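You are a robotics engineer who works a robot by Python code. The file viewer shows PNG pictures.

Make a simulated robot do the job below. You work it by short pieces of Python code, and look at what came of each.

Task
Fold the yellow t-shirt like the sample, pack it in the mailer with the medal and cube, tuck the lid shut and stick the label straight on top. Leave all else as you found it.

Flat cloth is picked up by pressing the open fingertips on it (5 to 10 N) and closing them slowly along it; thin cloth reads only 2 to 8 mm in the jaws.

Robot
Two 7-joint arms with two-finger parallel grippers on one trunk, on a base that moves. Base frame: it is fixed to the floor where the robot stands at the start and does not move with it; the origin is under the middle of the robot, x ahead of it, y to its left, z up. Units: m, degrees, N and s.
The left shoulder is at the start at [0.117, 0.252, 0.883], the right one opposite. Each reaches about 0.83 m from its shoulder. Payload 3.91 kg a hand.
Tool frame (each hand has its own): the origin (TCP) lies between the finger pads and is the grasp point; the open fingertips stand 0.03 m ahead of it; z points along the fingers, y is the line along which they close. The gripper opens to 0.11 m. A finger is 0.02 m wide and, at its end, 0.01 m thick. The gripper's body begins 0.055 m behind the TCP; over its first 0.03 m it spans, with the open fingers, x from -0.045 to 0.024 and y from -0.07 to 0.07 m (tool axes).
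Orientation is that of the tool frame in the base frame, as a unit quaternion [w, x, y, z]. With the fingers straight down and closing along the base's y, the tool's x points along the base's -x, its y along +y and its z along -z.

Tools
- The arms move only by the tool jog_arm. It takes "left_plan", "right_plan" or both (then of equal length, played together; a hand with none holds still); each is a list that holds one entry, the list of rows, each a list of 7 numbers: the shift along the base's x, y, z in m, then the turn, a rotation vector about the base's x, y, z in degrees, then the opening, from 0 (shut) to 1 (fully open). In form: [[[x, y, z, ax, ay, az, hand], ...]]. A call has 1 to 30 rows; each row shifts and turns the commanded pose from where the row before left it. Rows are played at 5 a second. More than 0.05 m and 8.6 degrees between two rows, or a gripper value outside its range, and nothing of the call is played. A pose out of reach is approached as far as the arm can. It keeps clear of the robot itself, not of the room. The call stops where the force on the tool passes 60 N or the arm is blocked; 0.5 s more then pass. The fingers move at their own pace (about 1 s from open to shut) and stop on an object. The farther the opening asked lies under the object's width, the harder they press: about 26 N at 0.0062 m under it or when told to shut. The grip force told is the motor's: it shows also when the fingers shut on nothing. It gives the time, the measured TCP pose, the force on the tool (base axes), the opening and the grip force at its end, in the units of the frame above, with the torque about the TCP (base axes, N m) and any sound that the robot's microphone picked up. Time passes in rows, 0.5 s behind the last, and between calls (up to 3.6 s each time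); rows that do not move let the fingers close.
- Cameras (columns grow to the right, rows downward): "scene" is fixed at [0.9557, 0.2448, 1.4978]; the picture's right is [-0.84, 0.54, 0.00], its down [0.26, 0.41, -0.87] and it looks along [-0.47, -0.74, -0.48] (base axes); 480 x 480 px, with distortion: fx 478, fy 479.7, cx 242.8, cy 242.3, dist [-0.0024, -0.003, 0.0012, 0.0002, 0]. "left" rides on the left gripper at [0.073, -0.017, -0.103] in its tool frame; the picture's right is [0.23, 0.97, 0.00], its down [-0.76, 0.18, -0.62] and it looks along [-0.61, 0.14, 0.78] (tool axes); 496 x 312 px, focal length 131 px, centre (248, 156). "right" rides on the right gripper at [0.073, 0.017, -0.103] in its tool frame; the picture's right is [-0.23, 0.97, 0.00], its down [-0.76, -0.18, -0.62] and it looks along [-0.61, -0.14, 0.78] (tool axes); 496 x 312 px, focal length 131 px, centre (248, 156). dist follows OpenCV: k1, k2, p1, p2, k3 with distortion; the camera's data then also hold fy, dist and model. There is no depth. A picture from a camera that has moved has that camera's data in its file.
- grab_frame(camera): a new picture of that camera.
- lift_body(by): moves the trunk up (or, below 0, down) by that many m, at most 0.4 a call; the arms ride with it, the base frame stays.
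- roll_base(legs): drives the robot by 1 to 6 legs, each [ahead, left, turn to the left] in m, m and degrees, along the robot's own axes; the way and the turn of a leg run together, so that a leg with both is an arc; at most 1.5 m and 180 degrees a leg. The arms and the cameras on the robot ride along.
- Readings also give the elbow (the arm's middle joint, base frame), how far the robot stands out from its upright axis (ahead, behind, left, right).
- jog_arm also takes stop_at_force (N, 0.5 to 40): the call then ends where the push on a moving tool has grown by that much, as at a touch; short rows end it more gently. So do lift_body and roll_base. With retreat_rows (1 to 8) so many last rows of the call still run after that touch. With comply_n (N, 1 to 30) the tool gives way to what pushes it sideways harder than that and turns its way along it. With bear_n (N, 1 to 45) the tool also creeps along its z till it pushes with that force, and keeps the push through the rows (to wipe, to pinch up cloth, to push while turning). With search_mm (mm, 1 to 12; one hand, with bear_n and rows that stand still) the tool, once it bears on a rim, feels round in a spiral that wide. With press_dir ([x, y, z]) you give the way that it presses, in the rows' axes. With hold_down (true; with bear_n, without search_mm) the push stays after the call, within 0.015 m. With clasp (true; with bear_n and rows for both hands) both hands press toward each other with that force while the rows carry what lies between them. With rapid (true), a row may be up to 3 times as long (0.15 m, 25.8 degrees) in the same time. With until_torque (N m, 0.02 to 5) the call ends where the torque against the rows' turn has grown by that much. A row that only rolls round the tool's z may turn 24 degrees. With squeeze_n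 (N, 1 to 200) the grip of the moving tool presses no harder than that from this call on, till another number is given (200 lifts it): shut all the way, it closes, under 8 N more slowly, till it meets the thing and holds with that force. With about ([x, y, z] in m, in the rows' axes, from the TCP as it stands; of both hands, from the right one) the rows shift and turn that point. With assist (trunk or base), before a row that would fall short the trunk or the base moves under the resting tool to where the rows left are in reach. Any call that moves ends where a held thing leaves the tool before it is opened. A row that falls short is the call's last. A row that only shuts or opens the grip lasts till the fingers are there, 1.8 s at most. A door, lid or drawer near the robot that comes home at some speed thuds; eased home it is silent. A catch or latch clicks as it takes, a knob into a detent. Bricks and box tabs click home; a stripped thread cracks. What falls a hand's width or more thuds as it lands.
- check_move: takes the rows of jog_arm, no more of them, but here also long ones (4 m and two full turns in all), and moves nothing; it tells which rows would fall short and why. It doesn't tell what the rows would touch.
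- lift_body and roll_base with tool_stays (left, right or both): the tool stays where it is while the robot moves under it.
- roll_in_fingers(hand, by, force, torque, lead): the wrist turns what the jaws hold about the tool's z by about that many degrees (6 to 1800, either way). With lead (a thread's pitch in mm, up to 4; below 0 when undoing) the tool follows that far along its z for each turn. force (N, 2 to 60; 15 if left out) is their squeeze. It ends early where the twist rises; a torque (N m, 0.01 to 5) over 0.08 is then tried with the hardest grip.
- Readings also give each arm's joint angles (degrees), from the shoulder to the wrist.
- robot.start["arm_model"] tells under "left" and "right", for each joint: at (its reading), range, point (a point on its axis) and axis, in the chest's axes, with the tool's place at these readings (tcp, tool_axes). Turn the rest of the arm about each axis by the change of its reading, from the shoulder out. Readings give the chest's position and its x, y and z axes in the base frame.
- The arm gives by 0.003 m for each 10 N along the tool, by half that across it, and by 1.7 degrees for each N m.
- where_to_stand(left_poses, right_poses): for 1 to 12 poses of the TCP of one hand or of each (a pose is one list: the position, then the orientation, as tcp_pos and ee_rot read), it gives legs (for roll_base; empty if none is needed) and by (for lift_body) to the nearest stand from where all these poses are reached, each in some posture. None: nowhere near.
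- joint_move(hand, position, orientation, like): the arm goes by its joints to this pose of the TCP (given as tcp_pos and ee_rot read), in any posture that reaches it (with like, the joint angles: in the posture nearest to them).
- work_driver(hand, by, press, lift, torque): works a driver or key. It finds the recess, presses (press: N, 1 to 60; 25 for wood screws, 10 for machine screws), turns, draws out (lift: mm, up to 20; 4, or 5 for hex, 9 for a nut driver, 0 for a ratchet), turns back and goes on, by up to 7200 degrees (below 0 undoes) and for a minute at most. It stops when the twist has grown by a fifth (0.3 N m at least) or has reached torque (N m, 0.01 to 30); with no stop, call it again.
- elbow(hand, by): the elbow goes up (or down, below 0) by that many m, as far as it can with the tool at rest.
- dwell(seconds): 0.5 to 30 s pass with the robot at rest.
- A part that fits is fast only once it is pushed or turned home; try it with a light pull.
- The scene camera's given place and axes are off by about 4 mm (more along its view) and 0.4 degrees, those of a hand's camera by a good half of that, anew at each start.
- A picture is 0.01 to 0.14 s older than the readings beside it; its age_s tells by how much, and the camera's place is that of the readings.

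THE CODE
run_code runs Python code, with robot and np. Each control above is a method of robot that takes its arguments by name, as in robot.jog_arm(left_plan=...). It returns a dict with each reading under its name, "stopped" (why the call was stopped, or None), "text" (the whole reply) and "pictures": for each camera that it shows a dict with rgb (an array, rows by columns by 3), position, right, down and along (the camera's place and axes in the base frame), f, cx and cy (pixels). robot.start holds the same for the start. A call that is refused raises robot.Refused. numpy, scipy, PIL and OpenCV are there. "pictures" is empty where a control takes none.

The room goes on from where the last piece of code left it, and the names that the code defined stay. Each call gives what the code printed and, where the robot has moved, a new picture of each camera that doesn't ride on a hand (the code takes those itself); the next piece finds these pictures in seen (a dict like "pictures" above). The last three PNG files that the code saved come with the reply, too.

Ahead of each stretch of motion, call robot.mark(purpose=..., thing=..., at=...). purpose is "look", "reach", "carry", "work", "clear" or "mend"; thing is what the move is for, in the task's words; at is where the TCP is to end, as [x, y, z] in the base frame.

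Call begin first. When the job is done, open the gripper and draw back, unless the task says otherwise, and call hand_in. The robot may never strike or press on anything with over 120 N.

Request:
begin()

```text
The code runs in /workdir/runs/start0.
time: 0.0
left_tcp_pos: [0.4239, -0.0647, 1.0439]
left_ee_rot: [0.003, 0.001, 1.0, 0.001]
left_wrist_force: [0.0, 0.0, 0.0]
left_torque: [0.0, 0.0, 0.0]
left_grip_width: 0.11
left_grasp_force: 0.0
left_joint angles: [168.8, -3.5, -71.0, 68.5, 121.0, -115.4, 85.3]
left_elbow: [0.376, 0.203, 1.0881]
right_tcp_pos: [0.3308, -0.4945, 1.0406]
right_ee_rot: [-0.003, -0.004, 1.0, 0.001]
right_wrist_force: [0.0, 0.0, 0.0]
right_torque: [0.0, 0.0, 0.0]
right_grip_width: 0.11
right_grasp_force: 0.0
right_joint angles: [66.2, 129.1, 4.3, 95.5, 132.5, -114.0, 7.3]
right_elbow: [0.0581, -0.509, 1.0881]
trunk travel left (down, up): [-0.147, 0.367]
robot x, y, heading: [-0.0041, 0.0007, -0.3]
stands out: [0.48, 0.32, 0.31, 0.58]
chest position: [0.1021, -0.0, 0.8964]
chest axes: [[0.7417, 0.0, -0.6707], [0.0, 1.0, 0.0], [0.6707, 0.0, 0.7417]]
at 0 s; pictures: scene
```

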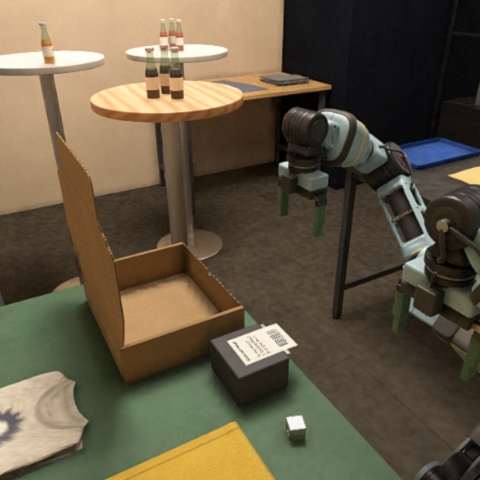

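```python
from PIL import Image
import cv2, json
print(robot.start.keys())
for k,v in robot.start.items():
    if k not in('pictures','text'): print(k, v)
def save(p,name,s=2):
    im=Image.fromarray(p['rgb'])
    im=im.resize((im.width*s,im.height*s),Image.LANCZOS); im.save(name)
P={}
for c in ['scene','left','right']:
    r=robot.grab_frame(camera=c)
    P[c]=r['pictures'][c]
    print({k:v for k,v in P[c].items() if k!='rgb'})
    save(P[c],c+'.png',2 if c=='scene' else 3)
```

```text
dict_keys(['stopped', 'text', 'time', 'left_tcp_pos', 'left_ee_rot', 'left_wrist_force', 'left_torque', 'left_grip_width', 'left_grasp_force', 'left_joint angles', 'left_elbow', 'right_tcp_pos', 'right_ee_rot', 'right_wrist_force', 'right_torque', 'right_grip_width', 'right_grasp_force', 'right_joint angles', 'right_elbow', 'trunk travel left (down, up)', 'robot x, y, heading', 'stands out', 'chest position', 'chest axes', 'pictures', 'arm_model'])
stopped None
time 0.0
left_tcp_pos [0.4239, -0.0647, 1.0439]
left_ee_rot [0.003, 0.001, 1.0, 0.001]
left_wrist_force [0.0, 0.0, 0.0]
left_torque [0.0, 0.0, 0.0]
left_grip_width 0.11
left_grasp_force 0.0
left_joint angles [168.8, -3.5, -71.0, 68.5, 121.0, -115.4, 85.3]
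left_elbow [0.376, 0.203, 1.0881]
right_tcp_pos [0.3308, -0.4945, 1.0406]
right_ee_rot [-0.003, -0.004, 1.0, 0.001]
right_wrist_force [0.0, 0.0, 0.0]
right_torque [0.0, 0.0, 0.0]
right_grip_width 0.11
right_grasp_force 0.0
right_joint angles [66.2, 129.1, 4.3, 95.5, 132.5, -114.0, 7.3]
right_elbow [0.0581, -0.509, 1.0881]
trunk travel left (down, up) [-0.147, 0.367]
robot x, y, heading [-0.0041, 0.0007, -0.3]
stands out [0.48, 0.32, 0.31, 0.58]
chest position [0.1021, -0.0, 0.8964]
chest axes [[0.7417, 0.0, -0.6707], [0.0, 1.0, 0.0], [0.6707, 0.0, 0.7417]]
arm_model {'left': {'at': [168.76, -3.55, -71.02, 68.49, 121.01, -115.45, 85.33], 'range': [[-66.0, 170.0], [-23.0, 147.0], [-147.0, 147.0], [2.0, 144.0], [-164.0, 164.0], [-115.0, 115.0], [-172.0, 172.0]], 'point': [[0.02, 0.182, 0.0], [0.02, 0.252, 0.0], [0.0394, 0.2458, 0.0977], [0.0749, 0.2031, 0.326], [0.0607, 0.1232, 0.3891], [0.0114, -0.065, 0.4652], [0.0486, -0.0649, 0.4247]], 'axis': [[0.0, -1.0, 0.0], [-0.9808, 0.0, 0.195], [-0.1946, 0.0619, -0.9789], [0.9235, -0.3247, -0.2041], [0.2361, 0.9007, -0.3646], [-0.7349, -0.08, -0.6735], [-0.6755, -0.0015, 0.7373]], 'slides': [False, False, False, False, False, False, False], 'tcp': [0.1398, -0.0647, 0.3251], 'tool_axes': [[-0.7373, 0.0014, -0.6755], [0.0, 1.0, 0.0021], [0.6755, 0.0015, -0.7373]]}, 'right': {'at': [66.16, 129.06, 4.34, 95.5, 132.48, -114.02, 7.29], 'range': [[-66.0, 170.0], [-23.0, 147.0], [-147.0, 147.0], [2.0, 144.0], [-164.0, 164.0], [-115.0, 115.0], [-172.0, 172.0]], 'point': [[0.02, -0.182, 0.0], [0.02, -0.252, 0.0], [-0.0375, -0.3295, 0.0254], [-0.1613, -0.509, 0.1128], [-0.1379, -0.5201, 0.2123], [-0.0538, -0.4946, 0.4018], [-0.0171, -0.4945, 0.3608]], 'axis': [[0.0, -1.0, 0.0], [-0.4042, 0.0, -0.9147], [-0.5764, -0.7765, 0.2547], [-0.7388,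 0.6283, 0.2437], [0.4029, 0.122, 0.9071], [0.1005, -0.991, 0.0886], [0.6669, 0.0011, -0.7452]], 'slides': [False, False, False, False, False, False, False], 'tcp': [0.0729, -0.4944, 0.2602], 'tool_axes': [[-0.7451, -0.0072, -0.6669], [-0.006, 1.0, -0.004], [0.6669, 0.0011, -0.7452]]}}
{'position': array([0.9557, 0.2448, 1.4978]), 'right': array([-0.8405,  0.5418,  0.    ]), 'down': array([ 0.2624,  0.4071, -0.8749]), 'along': array([-0.474 , -0.7354, -0.4843]), 'f': 478.0, 'cx': 242.8, 'cy': 242.3, 'fy': 479.7, 'dist': array([-0.0024, -0.003 ,  0.0012,  0.0002,  0.    ]), 'model': 'radial', 'age_s': 0.02}
{'position': array([ 0.3497, -0.0814,  1.1467]), 'right': array([-0.2249,  0.9744, -0.0016]), 'down': array([0.7581, 0.176 , 0.628 ]), 'along': array([ 0.6122,  0.1401, -0.7782]), 'f': 131.3, 'cx': 248.0, 'cy': 156.0, 'age_s': 0.026}
{'position': array([ 0.2573, -0.4784,  1.1432]), 'right': array([ 0.2213,  0.9751, -0.0016]), 'down': array([ 0.766 , -0.1728,  0.6192]), 'along': array([ 0.6036, -0.1383, -0.7852]), 'f': 131.3, 'cx': 248.0, 'cy': 156.0, 'age_s': 0.041}
at 0 s; pictures: scene.png, left.png, right.png
```

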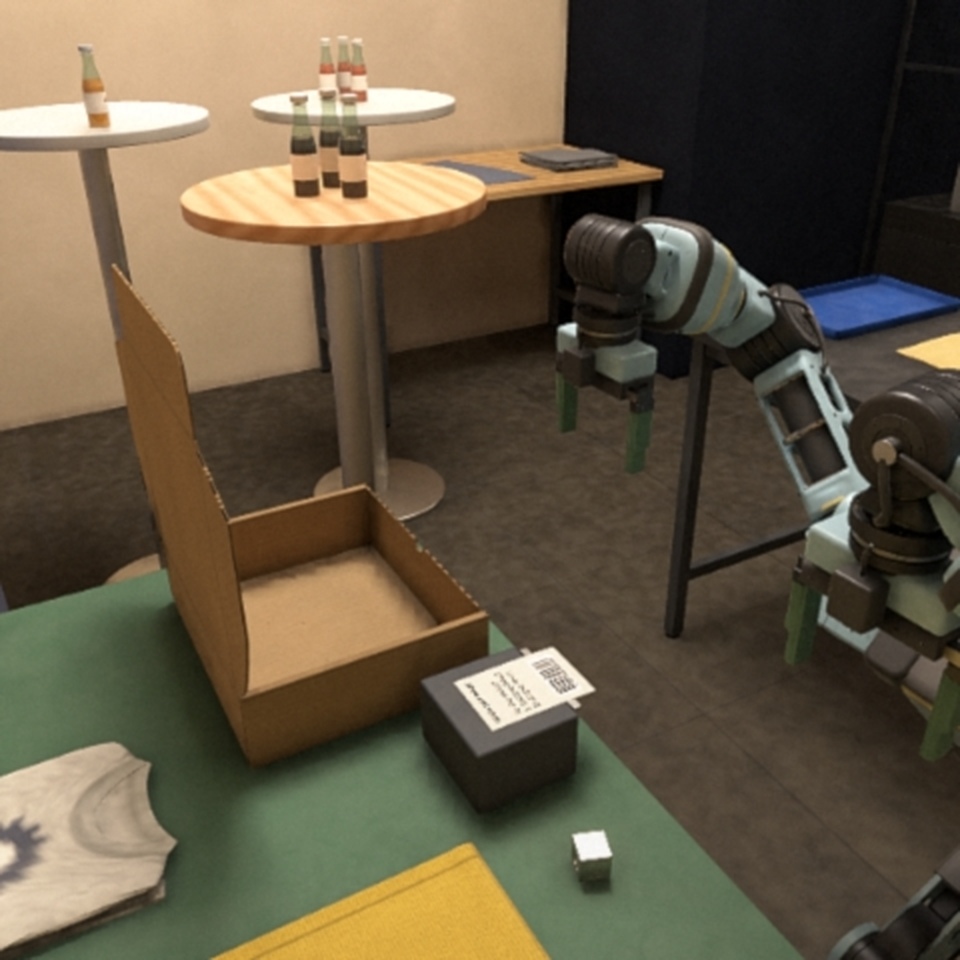

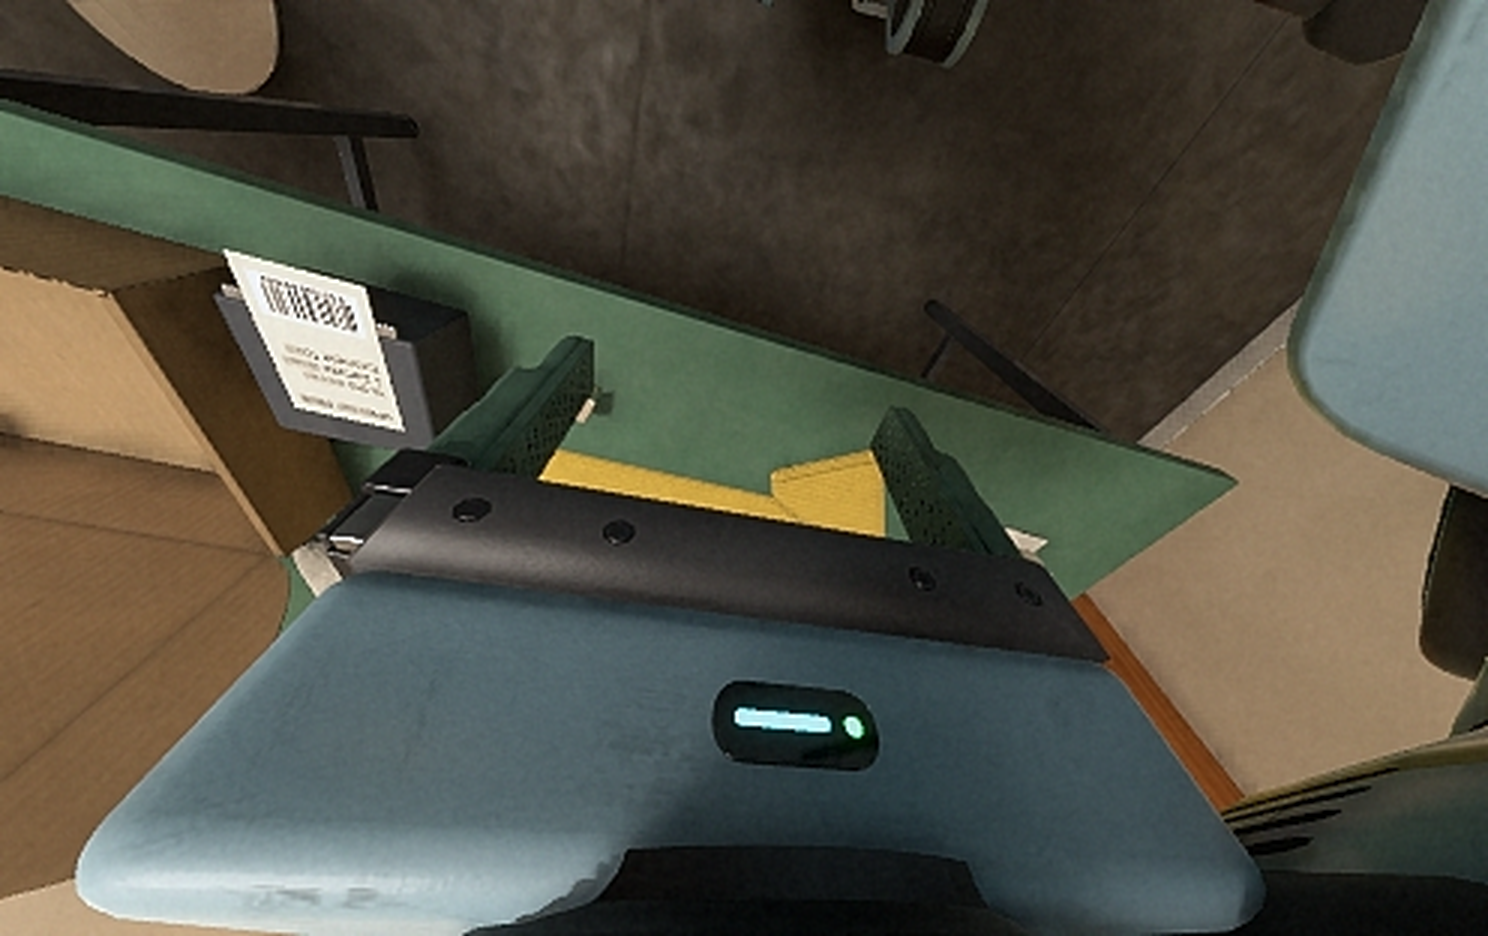

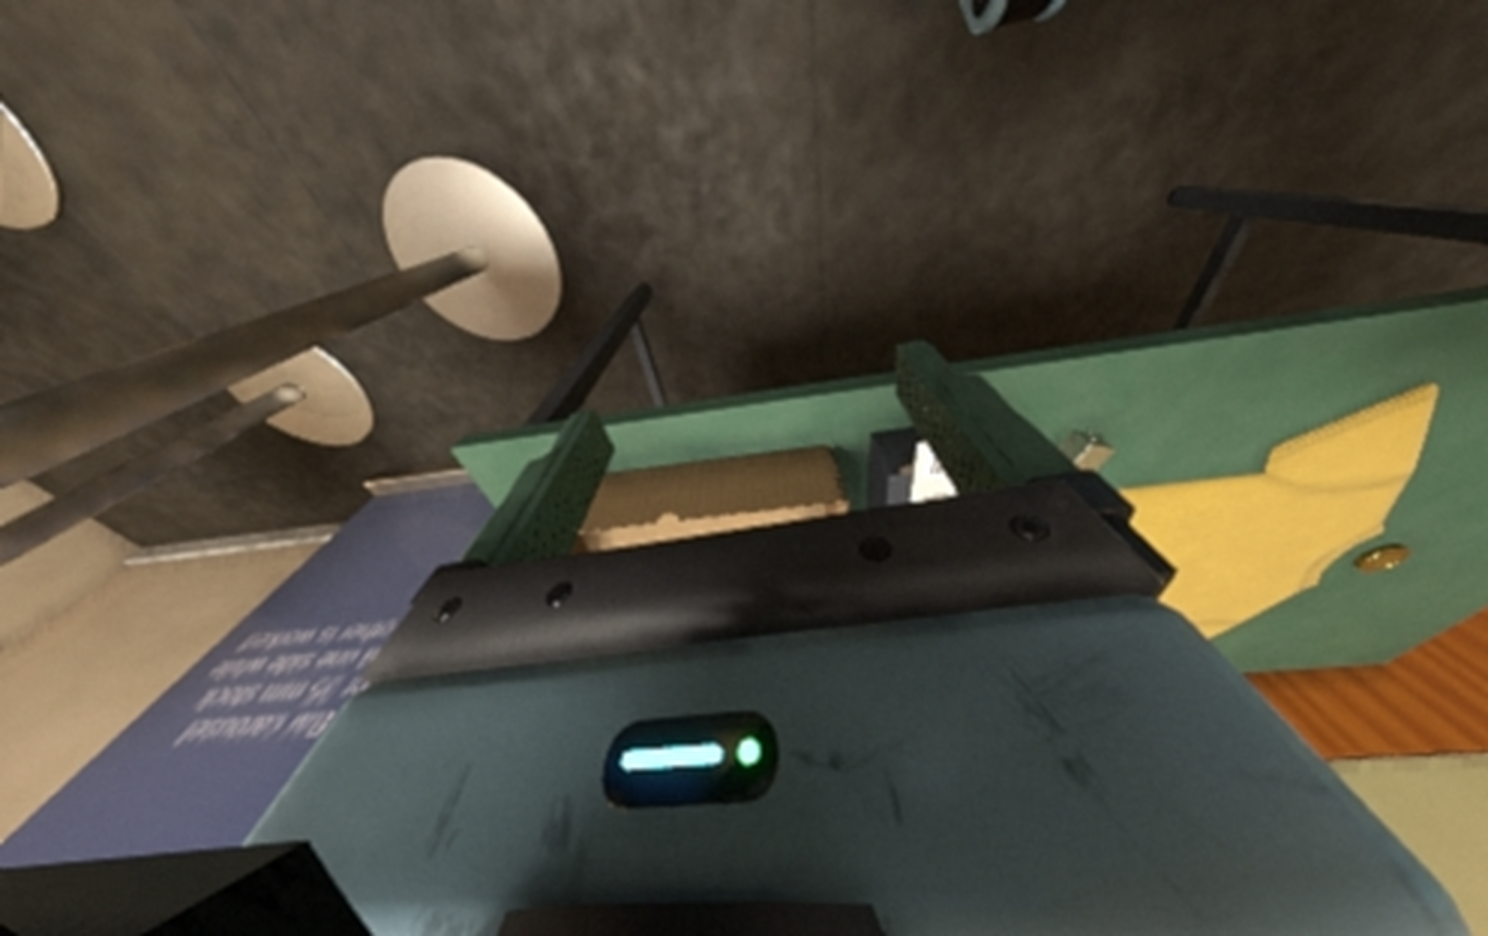

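```python
def ray(p,u,v):
    fy=p.get('fy',p['f'])
    x=(u-p['cx'])/p['f']; y=(v-p['cy'])/fy
    if 'dist' in p and p['dist'] is not None:
        K=np.array([[p['f'],0,p['cx']],[0,fy,p['cy']],[0,0,1]])
        q=cv2.undistortPoints(np.array([[[u,v]]],float),K,np.array(p['dist'],float))[0,0]; x,y=q
    d=np.array(p['along'])+x*np.array(p['right'])+y*np.array(p['down'])
    return np.array(p['position']),d/np.linalg.norm(d)
def onz(p,u,v,z):
    o,d=ray(p,u,v); return o+d*(z-o[2])/d[2]
def tri(obs):
    A=np.zeros((3,3));b=np.zeros(3);R=[]
    for p,u,v in obs:
        o,d=ray(p,u,v);M=np.eye(3)-np.outer(d,d);A+=M;b+=M@o;R.append((o,M))
    X=np.linalg.solve(A,b)
    return X,[round(float(np.linalg.norm(M@(X-o))),4) for o,M in R]
def proj(p,X):
    X=np.asarray(X,float)-np.array(p['position'])
    z=X@np.array(p['along']);x=X@np.array(p['right'])/z;y=X@np.array(p['down'])/z
    if 'dist' in p and p['dist'] is not None:
        k1,k2,p1,p2,k3=p['dist'];r2=x*x+y*y;g=1+k1*r2+k2*r2*r2
        x,y=x*g+2*p1*x*y+p2*(r2+2*x*x),y*g+p1*(r2+2*y*y)+2*p2*x*y
    return np.stack([p['cx']+p['f']*x,p['cy']+p.get('fy',p['f'])*y],-1),z
def ortho(p,z,xr,yr,res=0.001,grid=0.05,name=None):
    # picture: up = +x, left = +y
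    xs=np.arange(xr[1],xr[0],-res);ys=np.arange(yr[1],yr[0],-res)
    Y,X=np.meshgrid(ys,xs)
    uv,d=proj(p,np.stack([X,Y,np.full_like(X,z)],-1))
    uv[d<=0.01]=-100
    im=cv2.remap(p['rgb'],(uv[...,0]-0.5).astype(np.float32),(uv[...,1]-0.5).astype(np.float32),cv2.INTER_CUBIC)
    im=np.ascontiguousarray(im)
    if grid:
        ov=im.copy()
        for gx in np.arange(np.ceil(xr[0]/grid)*grid,xr[1],grid):
            r=int(round((xr[1]-gx)/res));cv2.line(ov,(0,r),(im.shape[1],r),(0,255,255),1)
        for gy in np.arange(np.ceil(yr[0]/grid)*grid,yr[1],grid):
            c=int(round((yr[1]-gy)/res));cv2.line(ov,(c,0),(c,im.shape[0]),(0,255,255),1)
        im=cv2.addWeighted(ov,0.3,im,0.7,0)
        for gx in np.arange(np.ceil(xr[0]/grid)*grid,xr[1],grid):
            r=int(round((xr[1]-gx)/res));cv2.putText(im,'%.2f'%gx,(2,r-2),0,0.4,(255,255,255),1)
        for gy in np.arange(np.ceil(yr[0]/grid)*grid,yr[1],grid):
            c=int(round((yr[1]-gy)/res));cv2.putText(im,'%.2f'%gy,(c+2,12),0,0.4,(255,255,255),1)
    if name: Image.fromarray(im).save(name)
    return im
def crop(p,box,s,name,grid=10):
    im=Image.fromarray(p['rgb']).crop(box);im=np.array(im.resize((im.width*s,im.height*s),Image.BICUBIC))
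    if grid:
        for u in range(-(-box[0]//grid)*grid,box[2],grid):
            c=(u-box[0])*s;cv2.line(im,(c,0),(c,6),(0,255,255),1);cv2.putText(im,str(u),(c+1,16),0,0.35,(0,255,255),1)
        for v in range(-(-box[1]//grid)*grid,box[3],grid):
            r=(v-box[1])*s;cv2.line(im,(0,r),(6,r),(0,255,255),1);cv2.putText(im,str(v),(8,r+4),0,0.35,(0,255,255),1)
    Image.fromarray(im).save(name)
np.set_printoptions(precision=4,suppress=True)
S,L,R=P['scene'],P['left'],P['right']
P0=dict(P)
for a,b in [((553,648),(224,250)),((595,690),(365,287)),((493,730),(405,431)),((454,684),(293,405)),((472,843),(558,450)),((487,615),(118,292)),((252,767),(283,555))]:
    print(tri([(S,a[0]/2,a[1]/2),(L,b[0]/3,b[1]/3)]))
print('sleeve',tri([(L,772/3,473/3),(R,1273/3,447/3)]),tri([(L,872/3,450/3),(R,1436/3,383/3)]))
crop(S,(30,110,330,460),4,'a.png')
```

```text
(array([ 0.4693, -0.3824,  0.8702]), [0.0034, 0.0034])
(array([ 0.4738, -0.3068,  0.8697]), [0.0023, 0.0023])
(array([ 0.5894, -0.3129,  0.8722]), [0.0026, 0.0026])
(array([ 0.584 , -0.3923,  0.8694]), [0.0043, 0.0043])
(array([ 0.6469, -0.2366,  0.8093]), [0.0171, 0.0171])
(array([ 0.5066, -0.4498,  0.8831]), [0.0016, 0.0016])
(array([ 0.7785, -0.4467,  0.8623]), [0.0361, 0.0361])
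sleeve (array([0.6175, 0.0132, 0.8026]), [0.0023, 0.0023]) (array([0.5585, 0.1058, 0.8097]), [0.0015, 0.0015])
at 0 s; pictures: a.png
```

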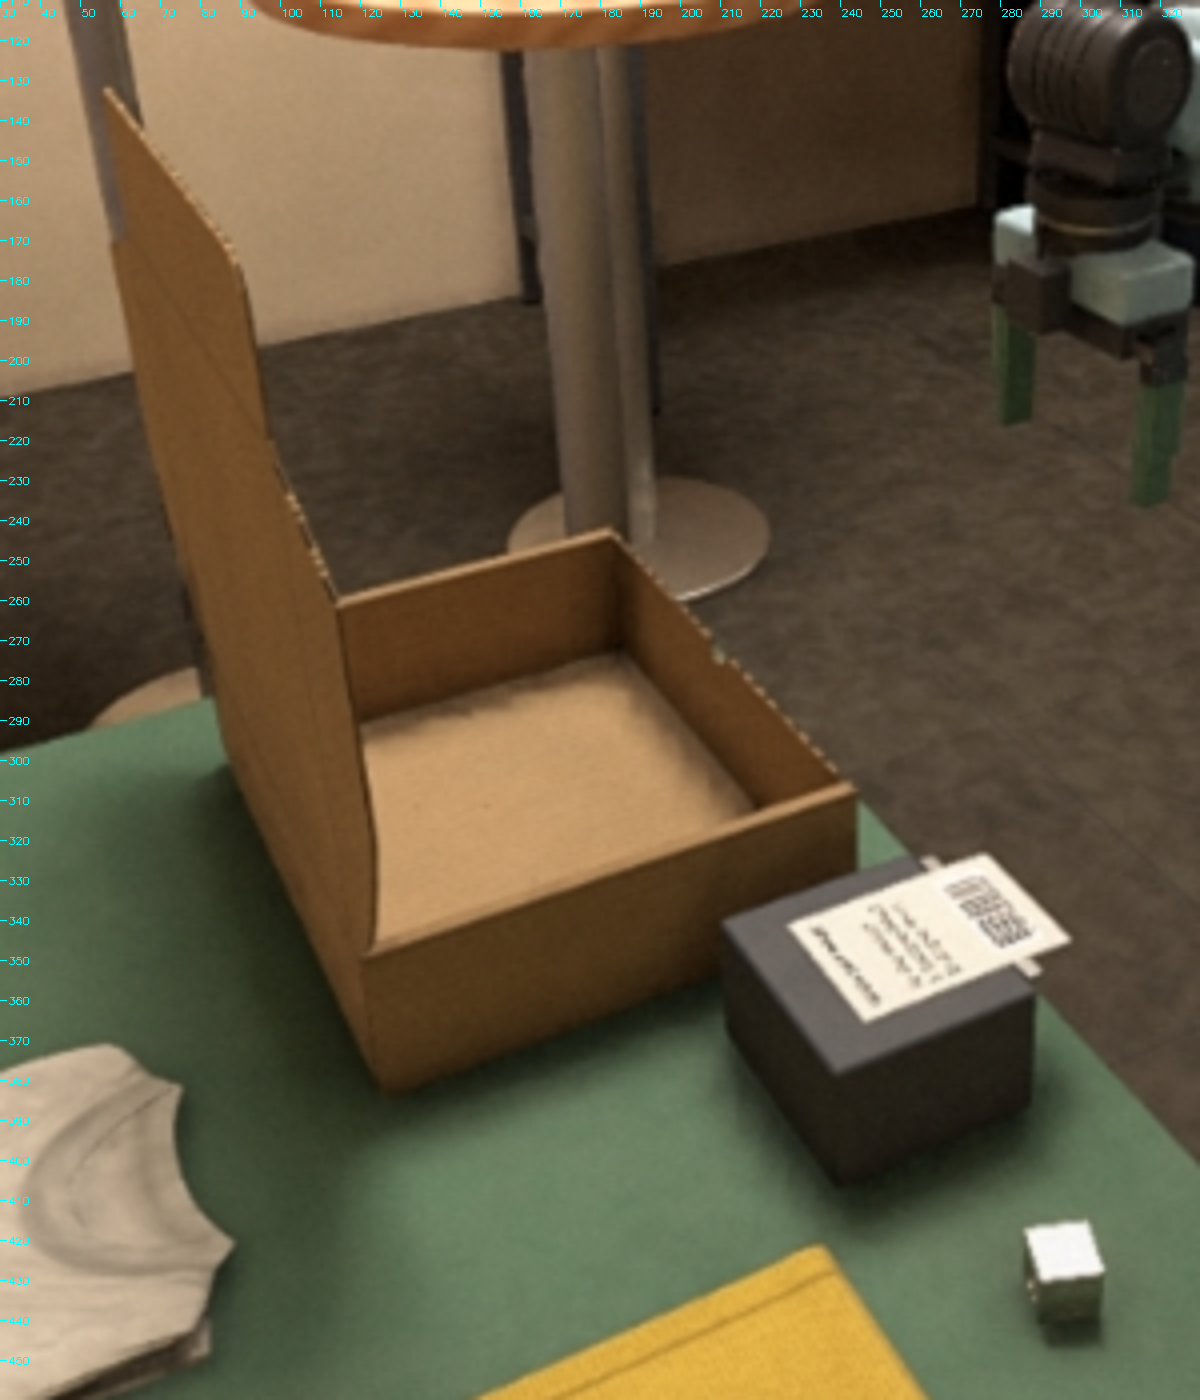

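```python
ortho(S,0.80,(0.35,1.2),(-0.9,0.5),0.00125,name='a.png')
ortho(L,0.80,(0.35,1.2),(-0.9,0.5),0.00125,name='b.png')
ortho(R,0.80,(0.35,1.2),(-0.9,0.5),0.00125,name='c.png');
```

```text
at 0 s; pictures: a.png, b.png, c.png
```

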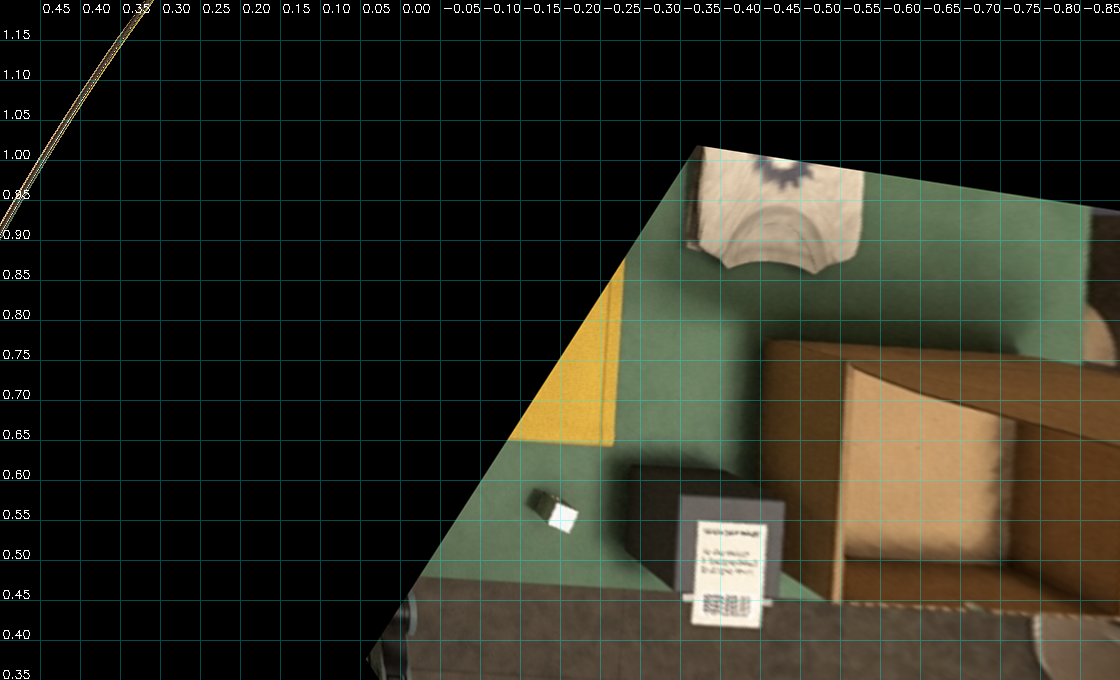

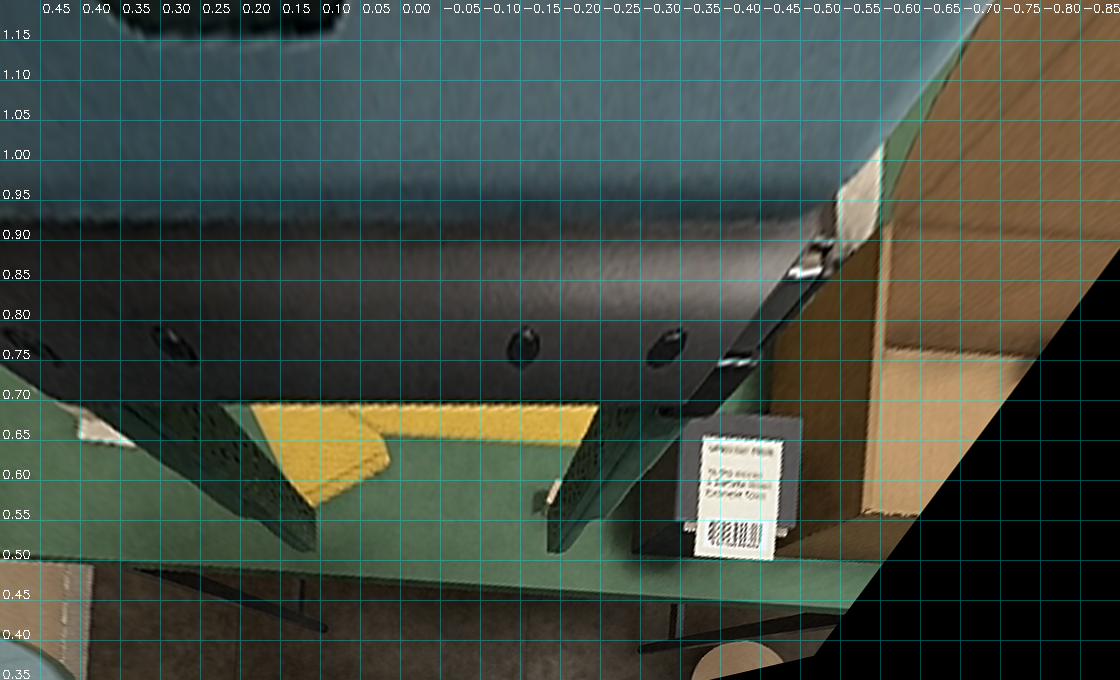

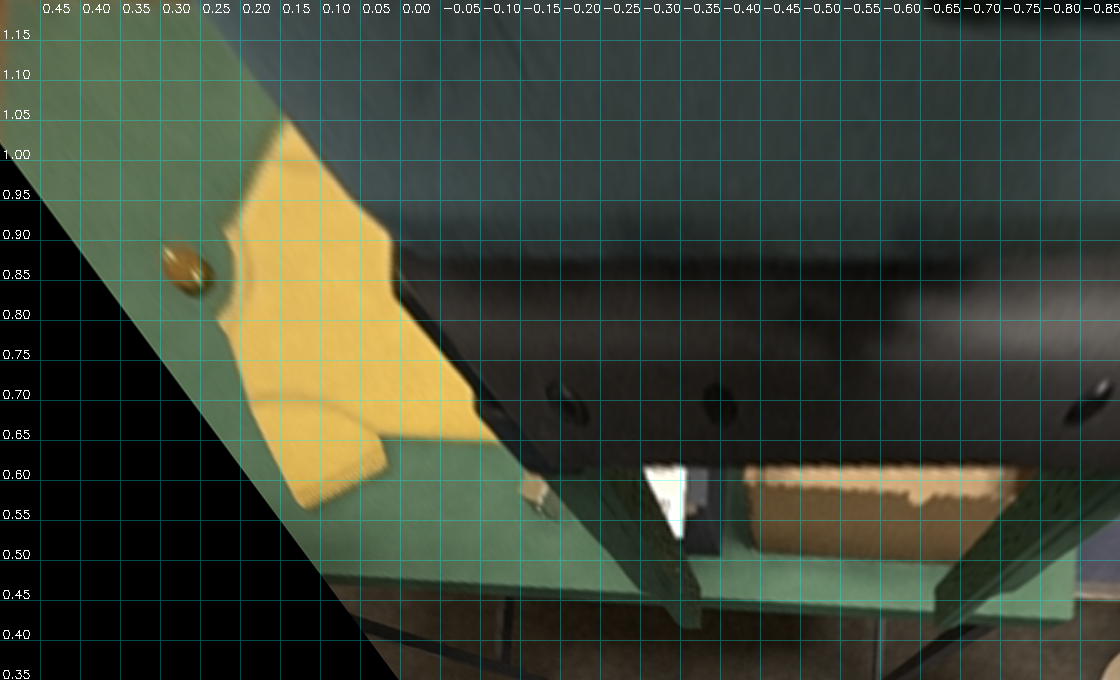

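```python
from scipy.spatial.transform import Rotation as Rot
def q2R(q): return Rot.from_quat([q[1],q[2],q[3],q[0]])
def R2q(R): x,y,z,w=R.as_quat(); return [float(w),float(x),float(y),float(z)]
DOWN=q2R([0,0,1,0])
def ori(yaw=0,pitch=0,roll=0):
    # pitch>0: fingers lean toward +x (base); roll>0: fingers lean toward +y; yaw about the tool axis first
    return Rot.from_euler('x',roll,degrees=True)*Rot.from_euler('y',-pitch,degrees=True)*Rot.from_euler('z',yaw,degrees=True)*DOWN
def pose(p,R): return [float(a) for a in p]+R2q(R)
for yaw in (0,90,-90):
  for nm,l,r in [('near',[(0.66,0.14,0.83),(0.85,0.14,0.86)],[(0.66,-0.23,0.83),(0.85,-0.23,0.86)]),('far',[(1.08,0.12,0.83),(0.8,0.14,0.86)],[(1.03,-0.23,0.83),(0.85,-0.23,0.86)])]:
    r_=robot.where_to_stand(left_poses=[pose(p,ori(-yaw)) for p in l],right_poses=[pose(p,ori(yaw)) for p in r])
    print(yaw,nm,r_['text'])
crop(L,(0,50,160,312),5,'a.png')
```

```text
0 near legs: [[0.3, 0.0, 0.0]]
by: 0.1
0 far legs: [[0.45, -0.075, 0.0]]
by: 0.3
90 near legs: [[0.3, 0.0, 0.0]]
by: 0.1
90 far legs: [[0.45, -0.075, 0.0]]
by: 0.3
-90 near legs: [[0.3, 0.0, 0.0]]
by: 0.1
-90 far legs: [[0.45, -0.075, 0.0]]
by: 0.3
at 0 s; pictures: scene, a.png
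```

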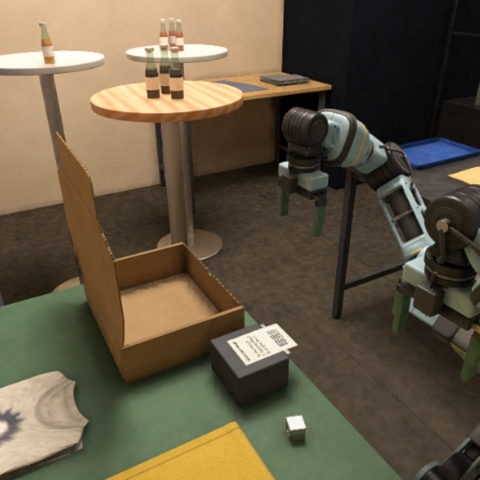

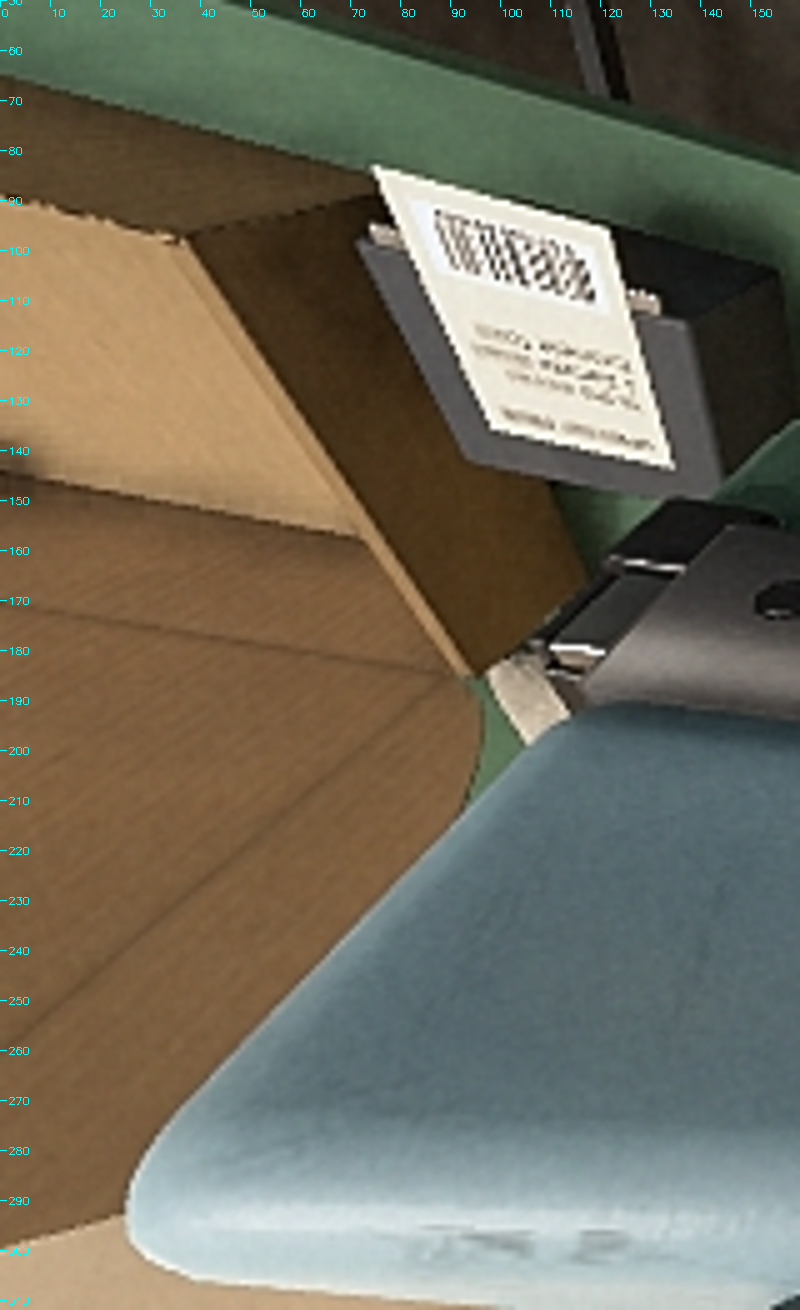

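```python
print('wheel',onz(L,935/3,35/3,0.07),onz(L,935/3,68/3,0.07),onz(R,1010/3,15/3,0.07))
print('table leg foot',onz(L,410/3,127/3,0.02),onz(L,930/3,305/3,0.02),onz(R,645/3,290/3,0.02),onz(R,1177/3,195/3,0.02))
print('table corners',onz(L,1238/3,482/3,0.8),onz(R,453/3,445/3,0.8))
for pit in (0,20,35):
  for x in (0.7,0.8,0.9,1.0,1.05,1.1):
    r_=robot.where_to_stand(left_poses=[pose((x,0.14,0.83),ori(0,pit))],right_poses=[pose((x,-0.23,0.83),ori(0,pit))])
    print(pit,x,r_['text'].replace('\n',' '))
```

```text
wheel [0.1077 0.2257 0.07  ] [0.147  0.2483 0.07  ] [0.1657 0.0365 0.07  ]
table leg foot [ 0.4748 -0.7968  0.02  ] [0.5583 0.4906 0.02  ] [ 0.4702 -0.8005  0.02  ] [0.5491 0.4945 0.02  ]
table corners [0.5131 0.5446 0.8   ] [ 0.4227 -0.8335  0.8   ]
0 0.7 legs: [[0.15, 0.0, 0.0]] by: 0.0
0 0.8 legs: [[0.225, 0.0, 0.0]] by: 0.0
0 0.9 legs: [[0.3, -0.075, 0.0]] by: 0.1
0 1.0 legs: [[0.375, -0.075, 0.0]] by: 0.1
0 1.05 legs: [[0.375, -0.075, 0.0]] by: 0.1
0 1.1 legs: None by: None
20 0.7 legs: [[0.075, 0.0, 0.0]] by: 0.0
20 0.8 legs: [[0.15, 0.0, 0.0]] by: 0.0
20 0.9 legs: [[0.225, -0.075, 0.0]] by: 0.0
20 1.0 legs: [[0.375, 0.0, 0.0]] by: 0.1
20 1.05 legs: [[0.375, -0.075, 0.0]] by: 0.1
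20 1.1 legs: [[0.375, -0.075, 0.0]] by: 0.1
35 0.7 legs: [] by: 0.0
35 0.8 legs: [[0.075, 0.0, 0.0]] by: 0.0
35 0.9 legs: [[0.225, 0.0, 0.0]] by: 0.0
35 1.0 legs: [[0.3, 0.0, 0.0]] by: 0.1
35 1.05 legs: [[0.375, 0.0, 0.0]] by: 0.1
35 1.1 legs: [[0.375, -0.075, 0.0]] by: 0.1
at 0 s; pictures: scene
```

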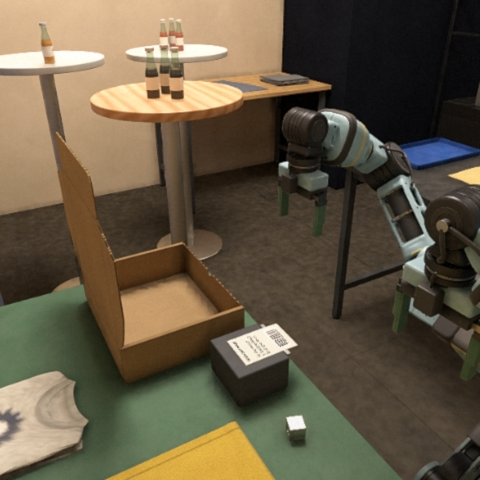

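```python
ST=dict(robot.start)
def upd(r):
    for k,v in r.items():
        if k not in('pictures',): ST[k]=v
    return r
def brief(r=None,hands=('left','right')):
    r=r or ST
    print('t',r.get('time'),'stopped:',r.get('stopped'))
    for h in hands:
        Rm=q2R(r[h+'_ee_rot']).as_matrix()
        print(h,np.array(r[h+'_tcp_pos']),'z',Rm[:,2].round(2),'y',Rm[:,1].round(2),'F',r[h+'_wrist_force'],'w',r[h+'_grip_width'],'gf',r[h+'_grasp_force'],'J',r[h+'_joint angles'],'el',r[h+'_elbow'])
    for l in r['text'].split('\n'):
        if not any(l.startswith(s) for s in('time','left_','right_','trunk tr','robot x','stands out','chest')): print('  >',l)
def cam(c):
    r=robot.grab_frame(camera=c); P[c]=r['pictures'][c]; return P[c]
robot.mark(purpose='reach',thing='yellow t-shirt',at=[0.42,-0.06,1.24])
r=upd(robot.lift_body(by=0.2)); print(r['text'])
save(cam('left'),'a.png',2);save(cam('right'),'b.png',2)
```

```text
time: 0.6
left_tcp_pos: [0.4239, -0.0646, 1.0439]
left_ee_rot: [0.003, 0.001, 1.0, 0.001]
left_wrist_force: [0.0, 0.1, -0.1]
left_torque: [-0.02, 0.0, 0.0]
left_grip_width: 0.11
left_grasp_force: 0.2
left_joint angles: [168.7, -3.5, -71.0, 68.5, 121.0, -115.5, 85.3]
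left_elbow: [0.376, 0.203, 1.0881]
right_tcp_pos: [0.3307, -0.4945, 1.0406]
right_ee_rot: [-0.003, -0.004, 1.0, 0.001]
right_wrist_force: [0.0, 0.0, 0.1]
right_torque: [0.0, 0.0, 0.0]
right_grip_width: 0.11
right_grasp_force: 0.0
right_joint angles: [66.2, 129.1, 4.3, 95.5, 132.5, -114.0, 7.3]
right_elbow: [0.0581, -0.509, 1.0881]
trunk travel left (down, up): [-0.147, 0.367]
robot x, y, heading: [-0.0041, 0.0007, -0.3]
stands out: [0.48, 0.32, 0.31, 0.58]
chest position: [0.1021, -0.0, 0.8964]
chest axes: [[0.7417, 0.0, -0.6707], [0.0, 1.0, 0.0], [0.6707, 0.0, 0.7417]]
stops so far: 1
stopped: the arm was blocked (arm near the robot's body); the commanded pose is now the measured one
at 1 s; pictures: scene, a.png, b.png
```

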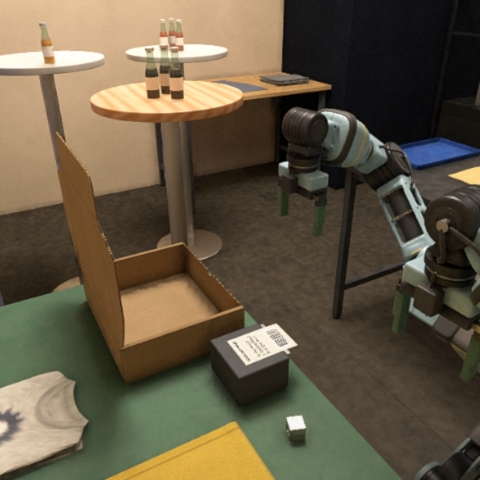

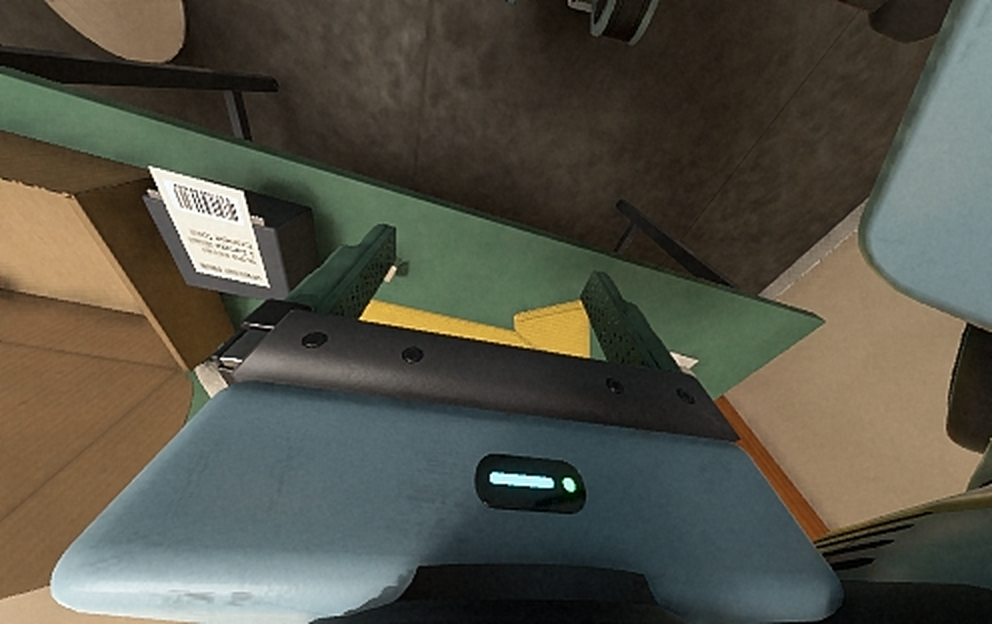

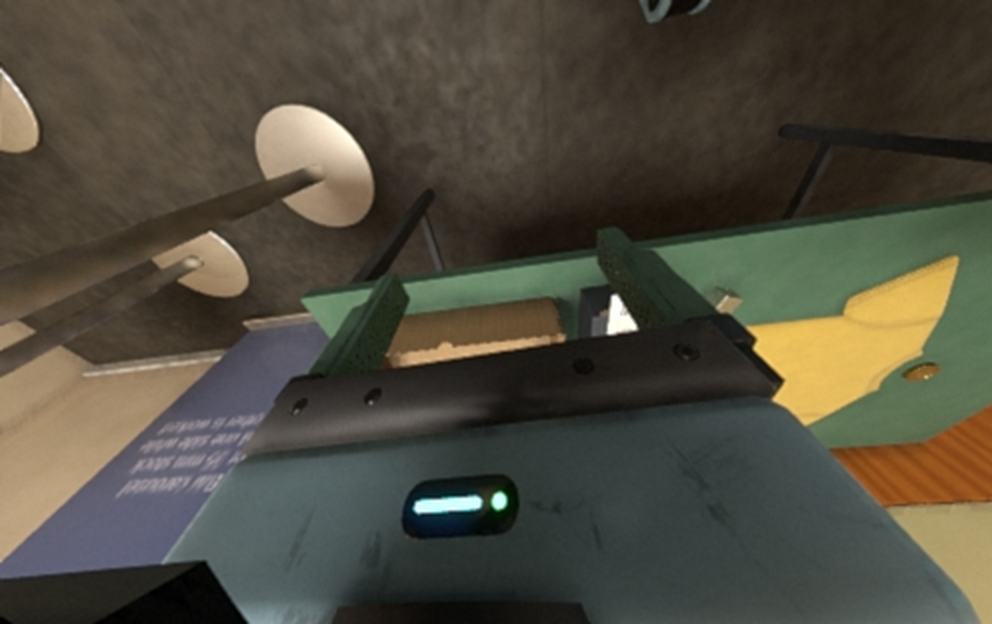

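```python
from scipy.optimize import least_squares
AM=robot.start['arm_model']
def fk(h,J,chest=None):
    m=AM[h];T=np.eye(4);pts=[]
    for i in range(7):
        p=np.array(m['point'][i]);a=np.array(m['axis'][i]);a=a/np.linalg.norm(a)
        pts.append((T@np.r_[p,1])[:3])
        Rm=Rot.from_rotvec(a*np.radians(J[i]-m['at'][i])).as_matrix()
        Ti=np.eye(4);Ti[:3,:3]=Rm;Ti[:3,3]=p-Rm@p;T=T@Ti
    tcp=(T@np.r_[m['tcp'],1])[:3];Rt=T[:3,:3]@np.array(m['tool_axes']).T
    cp,ca=chest if chest is not None else (np.array(ST['chest position']),np.array(ST['chest axes']).T)
    return cp+ca@tcp,ca@Rt,[cp+ca@p for p in pts]
for h in('left','right'):
    t,Rt,pts=fk(h,ST[h+'_joint angles']);print(t,Rt.round(2),np.array(pts))
def iks(h,p,R,chest=None,n=25,J0=None):
    lo,hi=np.array(AM[h]['range']).T;out=[];rng=np.random.default_rng(0)
    for k in range(n):
        j0=np.clip(J0,lo+1,hi-1) if (J0 is not None and k==0) else lo+(hi-lo)*rng.uniform(.1,.9,7)
        def f(J):
            t,Rt,_=fk(h,J,chest)
            return np.r_[(t-p)*100,Rot.from_matrix(Rt@R.as_matrix().T).as_rotvec()*30,((J-(lo+hi)/2)/(hi-lo)*2)**3*0.05]
        s=least_squares(f,j0,bounds=(lo,hi),max_nfev=60)
        if np.linalg.norm(s.fun[:6])<0.1 and not any(np.abs(s.x-o[0]).max()<15 for o in out):
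            out.append((s.x,fk(h,s.x,chest)[2][3],np.min(np.minimum(s.x-lo,hi-s.x))))
    return out
def cur(h): return np.array(ST[h+'_tcp_pos']),q2R(ST[h+'_ee_rot'])
OPEN={'left':1.0,'right':1.0}
def rows_from(p0,R0,poses):
    rows=[]
    for p,R,g in poses:
        rows.append([float(a) for a in np.r_[np.array(p)-p0,np.degrees((R*R0.inv()).as_rotvec()),np.clip(g,0,1)]]);p0,R0=np.array(p),R
    return rows
def lerpR(R0,R1,s): return Rot.from_rotvec((R1*R0.inv()).as_rotvec()*s)*R0
def seg(p0,R0,g0,p1,R1,g1,n,ease=True):
    out=[]
    for i in range(1,n+1):
        s=i/n
        if ease: s=0.5*s+0.5*(0.5-0.5*np.cos(np.pi*s))
        out.append((np.array(p0)+(np.array(p1)-np.array(p0))*s,lerpR(R0,R1,s),g0+(g1-g0)*s))
    return out
def nrows(p0,R0,p1,R1,v=0.035,w=6.3):
    return int(max(1,np.ceil(np.linalg.norm(np.array(p1)-p0)/v),np.ceil(np.degrees((R1*R0.inv()).magnitude())/w)))
def plan(v=0.035,w=6.3,**tg):
    # tg: hand=[(pos,R,grip),...] waypoints, the same number for both hands
    st={h:(*cur(h),OPEN[h]) for h in tg};ps={h:[] for h in tg}
    for k in range(len(next(iter(tg.values())))):
        W={}
        for h in tg:
            p,R,g=tg[h][k];W[h]=(st[h][0] if p is None else np.array(p,float),st[h][1] if R is None else R,st[h][2] if g is None else g)
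        n=max(nrows(st[h][0],st[h][1],W[h][0],W[h][1],v,w) for h in tg)
        for h in tg: ps[h]+=seg(*st[h],*W[h],n);st[h]=W[h]
    return {h:rows_from(*cur(h),ps[h]) for h in tg}
def check(pl):
    n=len(next(iter(pl.values())))
    r=robot.check_move(**{h+'_plan':[pl[h]] for h in pl});print('check',n,'rows:',r['text'])
def run(pl,quiet=False,**kw):
    n=len(next(iter(pl.values())))
    for i in range(0,n,30):
        r=upd(robot.jog_arm(**{h+'_plan':[pl[h][i:i+30]] for h in pl},**kw))
        for h in pl: OPEN[h]=pl[h][min(n,i+30)-1][6]
        if r['stopped']: break
    if not quiet: brief(r,tuple(pl))
    return r
pl=plan(left=[((0.50,0.16,1.08),ori(0,45),1)],right=[((0.48,-0.25,1.08),ori(0,45),1)])
check(pl)
for h,p in(('left',(0.5,0.16,1.08)),('right',(0.48,-0.25,1.08))):
    for o in iks(h,np.array(p),ori(0,45),n=10): print(h,o[0].round(0),o[1],round(o[2]))
```

```text
[ 0.4241 -0.0643  1.0437] [[-1.    0.    0.01]
 [ 0.    1.    0.  ]
 [-0.01  0.   -1.  ]] [[ 0.1169  0.182   0.883 ]
 [ 0.1169  0.252   0.883 ]
 [ 0.1969  0.2459  0.9424]
 [ 0.3765  0.2034  1.0877]
 [ 0.4084  0.1235  1.1441]
 [ 0.4231 -0.0646  1.2337]
 [ 0.4234 -0.0645  1.1787]]
[ 0.3306 -0.4944  1.0406] [[-1.   -0.01 -0.  ]
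 [-0.01  1.    0.  ]
 [ 0.    0.   -1.  ]] [[ 0.1169 -0.182   0.883 ]
 [ 0.1169 -0.252   0.883 ]
 [ 0.0913 -0.3295  0.9404]
 [ 0.0579 -0.5089  1.0884]
 [ 0.142  -0.52    1.1465]
 [ 0.3315 -0.4946  1.2306]
 [ 0.3312 -0.4945  1.1756]]
check 9 rows: left hand would fall short: row 1, 2, 3, 4, 5, 6, 7, 8, 9 (row 1: the arm would meet the robot's body; short by 0.017 m and 3.0 degrees; another posture of the arm reaches the last pose; with assist the robot looks for a place from which the rows are in reach)
left [ 165.   35.  -64.  108.   86. -111.   70.] [0.3525 0.4207 1.0496] 4
left [  16.  142.   76.  108.  -76.   83. -112.] [0.2454 0.4325 1.1332] 5
left [ 165.   35.  -65.  108.  -94.  110. -110.] [0.3504 0.4217 1.0514] 5
right [ 28. 130.  64. 113. 107. -81.  57.] [ 0.1858 -0.4909  1.1062] 17
right [  32.  131.   59.  113.  -71.   79. -124.] [ 0.1739 -0.4862  1.1144] 16
right [ 163.   49.  -59.  113.  -91.  112. -118.] [ 0.3125 -0.4864  1.0188] 3
right [ 163.   49.  -59.  113.   89. -112.   62.] [ 0.314  -0.4858  1.0177] 3
at 1 s; pictures: scene
```

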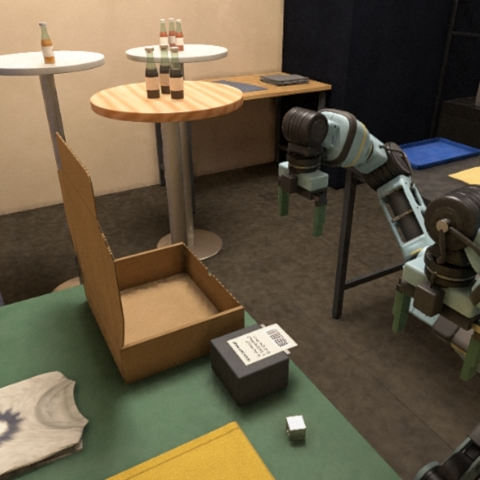

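```python
for d,pit in [((0.1,0,0),0),((0.1,0.1,0),0),((0,0.1,0),0),((0.1,0.2,0),0),((0.1,0.1,-0.03),10),((0.15,0.2,0),30),((0.2,0.2,0.04),45),((0.12,0.25,0.0),20),((0.05,0.25,0.0),0)]:
    p,_=cur('left');print(d,pit,end=' ');check(plan(left=[(p+d,ori(0,pit),1)]))
```

```text
(0.1, 0, 0) 0 check 3 rows: left hand would fall short: row 3 (row 3: joint 1, 6 at its end (1 is at the shoulder); short by 0.03 m and 0.0 degrees; the last pose is in reach with the trunk moved by 0.1 m; with assist the robot looks for a place from which the rows are in reach)
(0.1, 0.1, 0) 0 check 5 rows: every row is in reach
(0, 0.1, 0) 0 check 3 rows: left hand would fall short: row 3 (row 3: the arm would meet the robot's body; short by 0.023 m and 0.0 degrees; the last pose is in reach with the trunk moved by 0.1 m; with assist the robot looks for a place from which the rows are in reach)
(0.1, 0.2, 0) 0 check 7 rows: left hand would fall short: row 6 (row 6: joint 1, 6 at its end (1 is at the shoulder); short by 0.032 m and 0.0 degrees; the last pose is in reach with the trunk moved by 0.05 m; with assist the robot looks for a place from which the rows are in reach)
(0.1, 0.1, -0.03) 10 check 5 rows: every row is in reach
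(0.15, 0.2, 0) 30 check 8 rows: every row is in reach
(0.2, 0.2, 0.04) 45 check 9 rows: every row is in reach
(0.12, 0.25, 0.0) 20 check 8 rows: left hand would fall short: row 4, 5, 6, 7, 8 (row 4: the arm would meet the robot's body; short by 0.027 m and 2.0 degrees; another posture of the arm reaches the last pose; with assist the robot looks for a place from which the rows are in reach)
(0.05, 0.25, 0.0) 0 check 8 rows: left hand would fall short: row 4, 5, 6, 7, 8 (row 4: the arm would meet the robot's body; short by 0.035 m and 0.0 degrees; another posture of the arm reaches the last pose; with assist the robot looks for a place from which the rows are in reach)
at 1 s; pictures: scene
```

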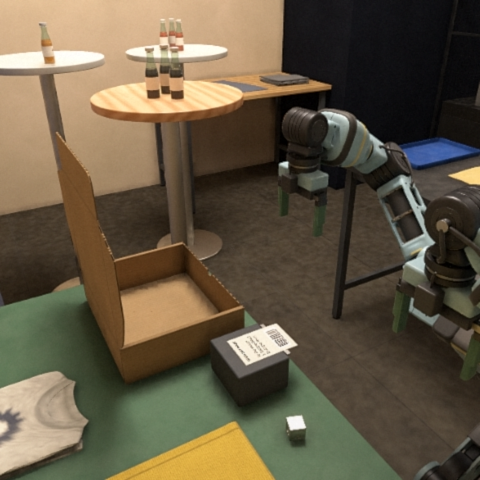

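```python
pl=plan(left=[((0.62,0.135,1.085),ori(0,45),1)],right=[((0.58,-0.25,1.085),ori(0,45),1)])
check(pl)
robot.mark(purpose='reach',thing='yellow t-shirt',at=[0.62,0.135,1.085])
run(pl)
L1=cam('left');R1=cam('right')
save(L1,'a.png',3);save(R1,'b.png',3)
```

```text
check 11 rows: every row is in reach
t 3.3 stopped: None
left [0.6202 0.1353 1.0849] z [ 0.71 -0.   -0.71] y [0. 1. 0.] F [0.3, -0.3, 0.6] w 0.11 gf 0.0 J [162.6, 25.8, -72.1, 85.1, 75.7, -99.9, 55.8] el [0.3811, 0.3711, 1.0489]
right [ 0.5804 -0.2494  1.0846] z [ 0.7  -0.   -0.71] y [ 0.  1. -0.] F [0.0, -0.5, -0.1] w 0.11 gf 0.1 J [21.9, 140.1, 55.3, 96.6, 107.6, -70.9, 48.0] el [0.2271, -0.4468, 1.131]
  > left joints allow a turn about the tool's z of: [230.0, -120.0]
  > right joints allow a turn about the tool's z of: [130.0, -220.0]
  > stops so far: 1
at 3 s; pictures: scene, a.png, b.png
```

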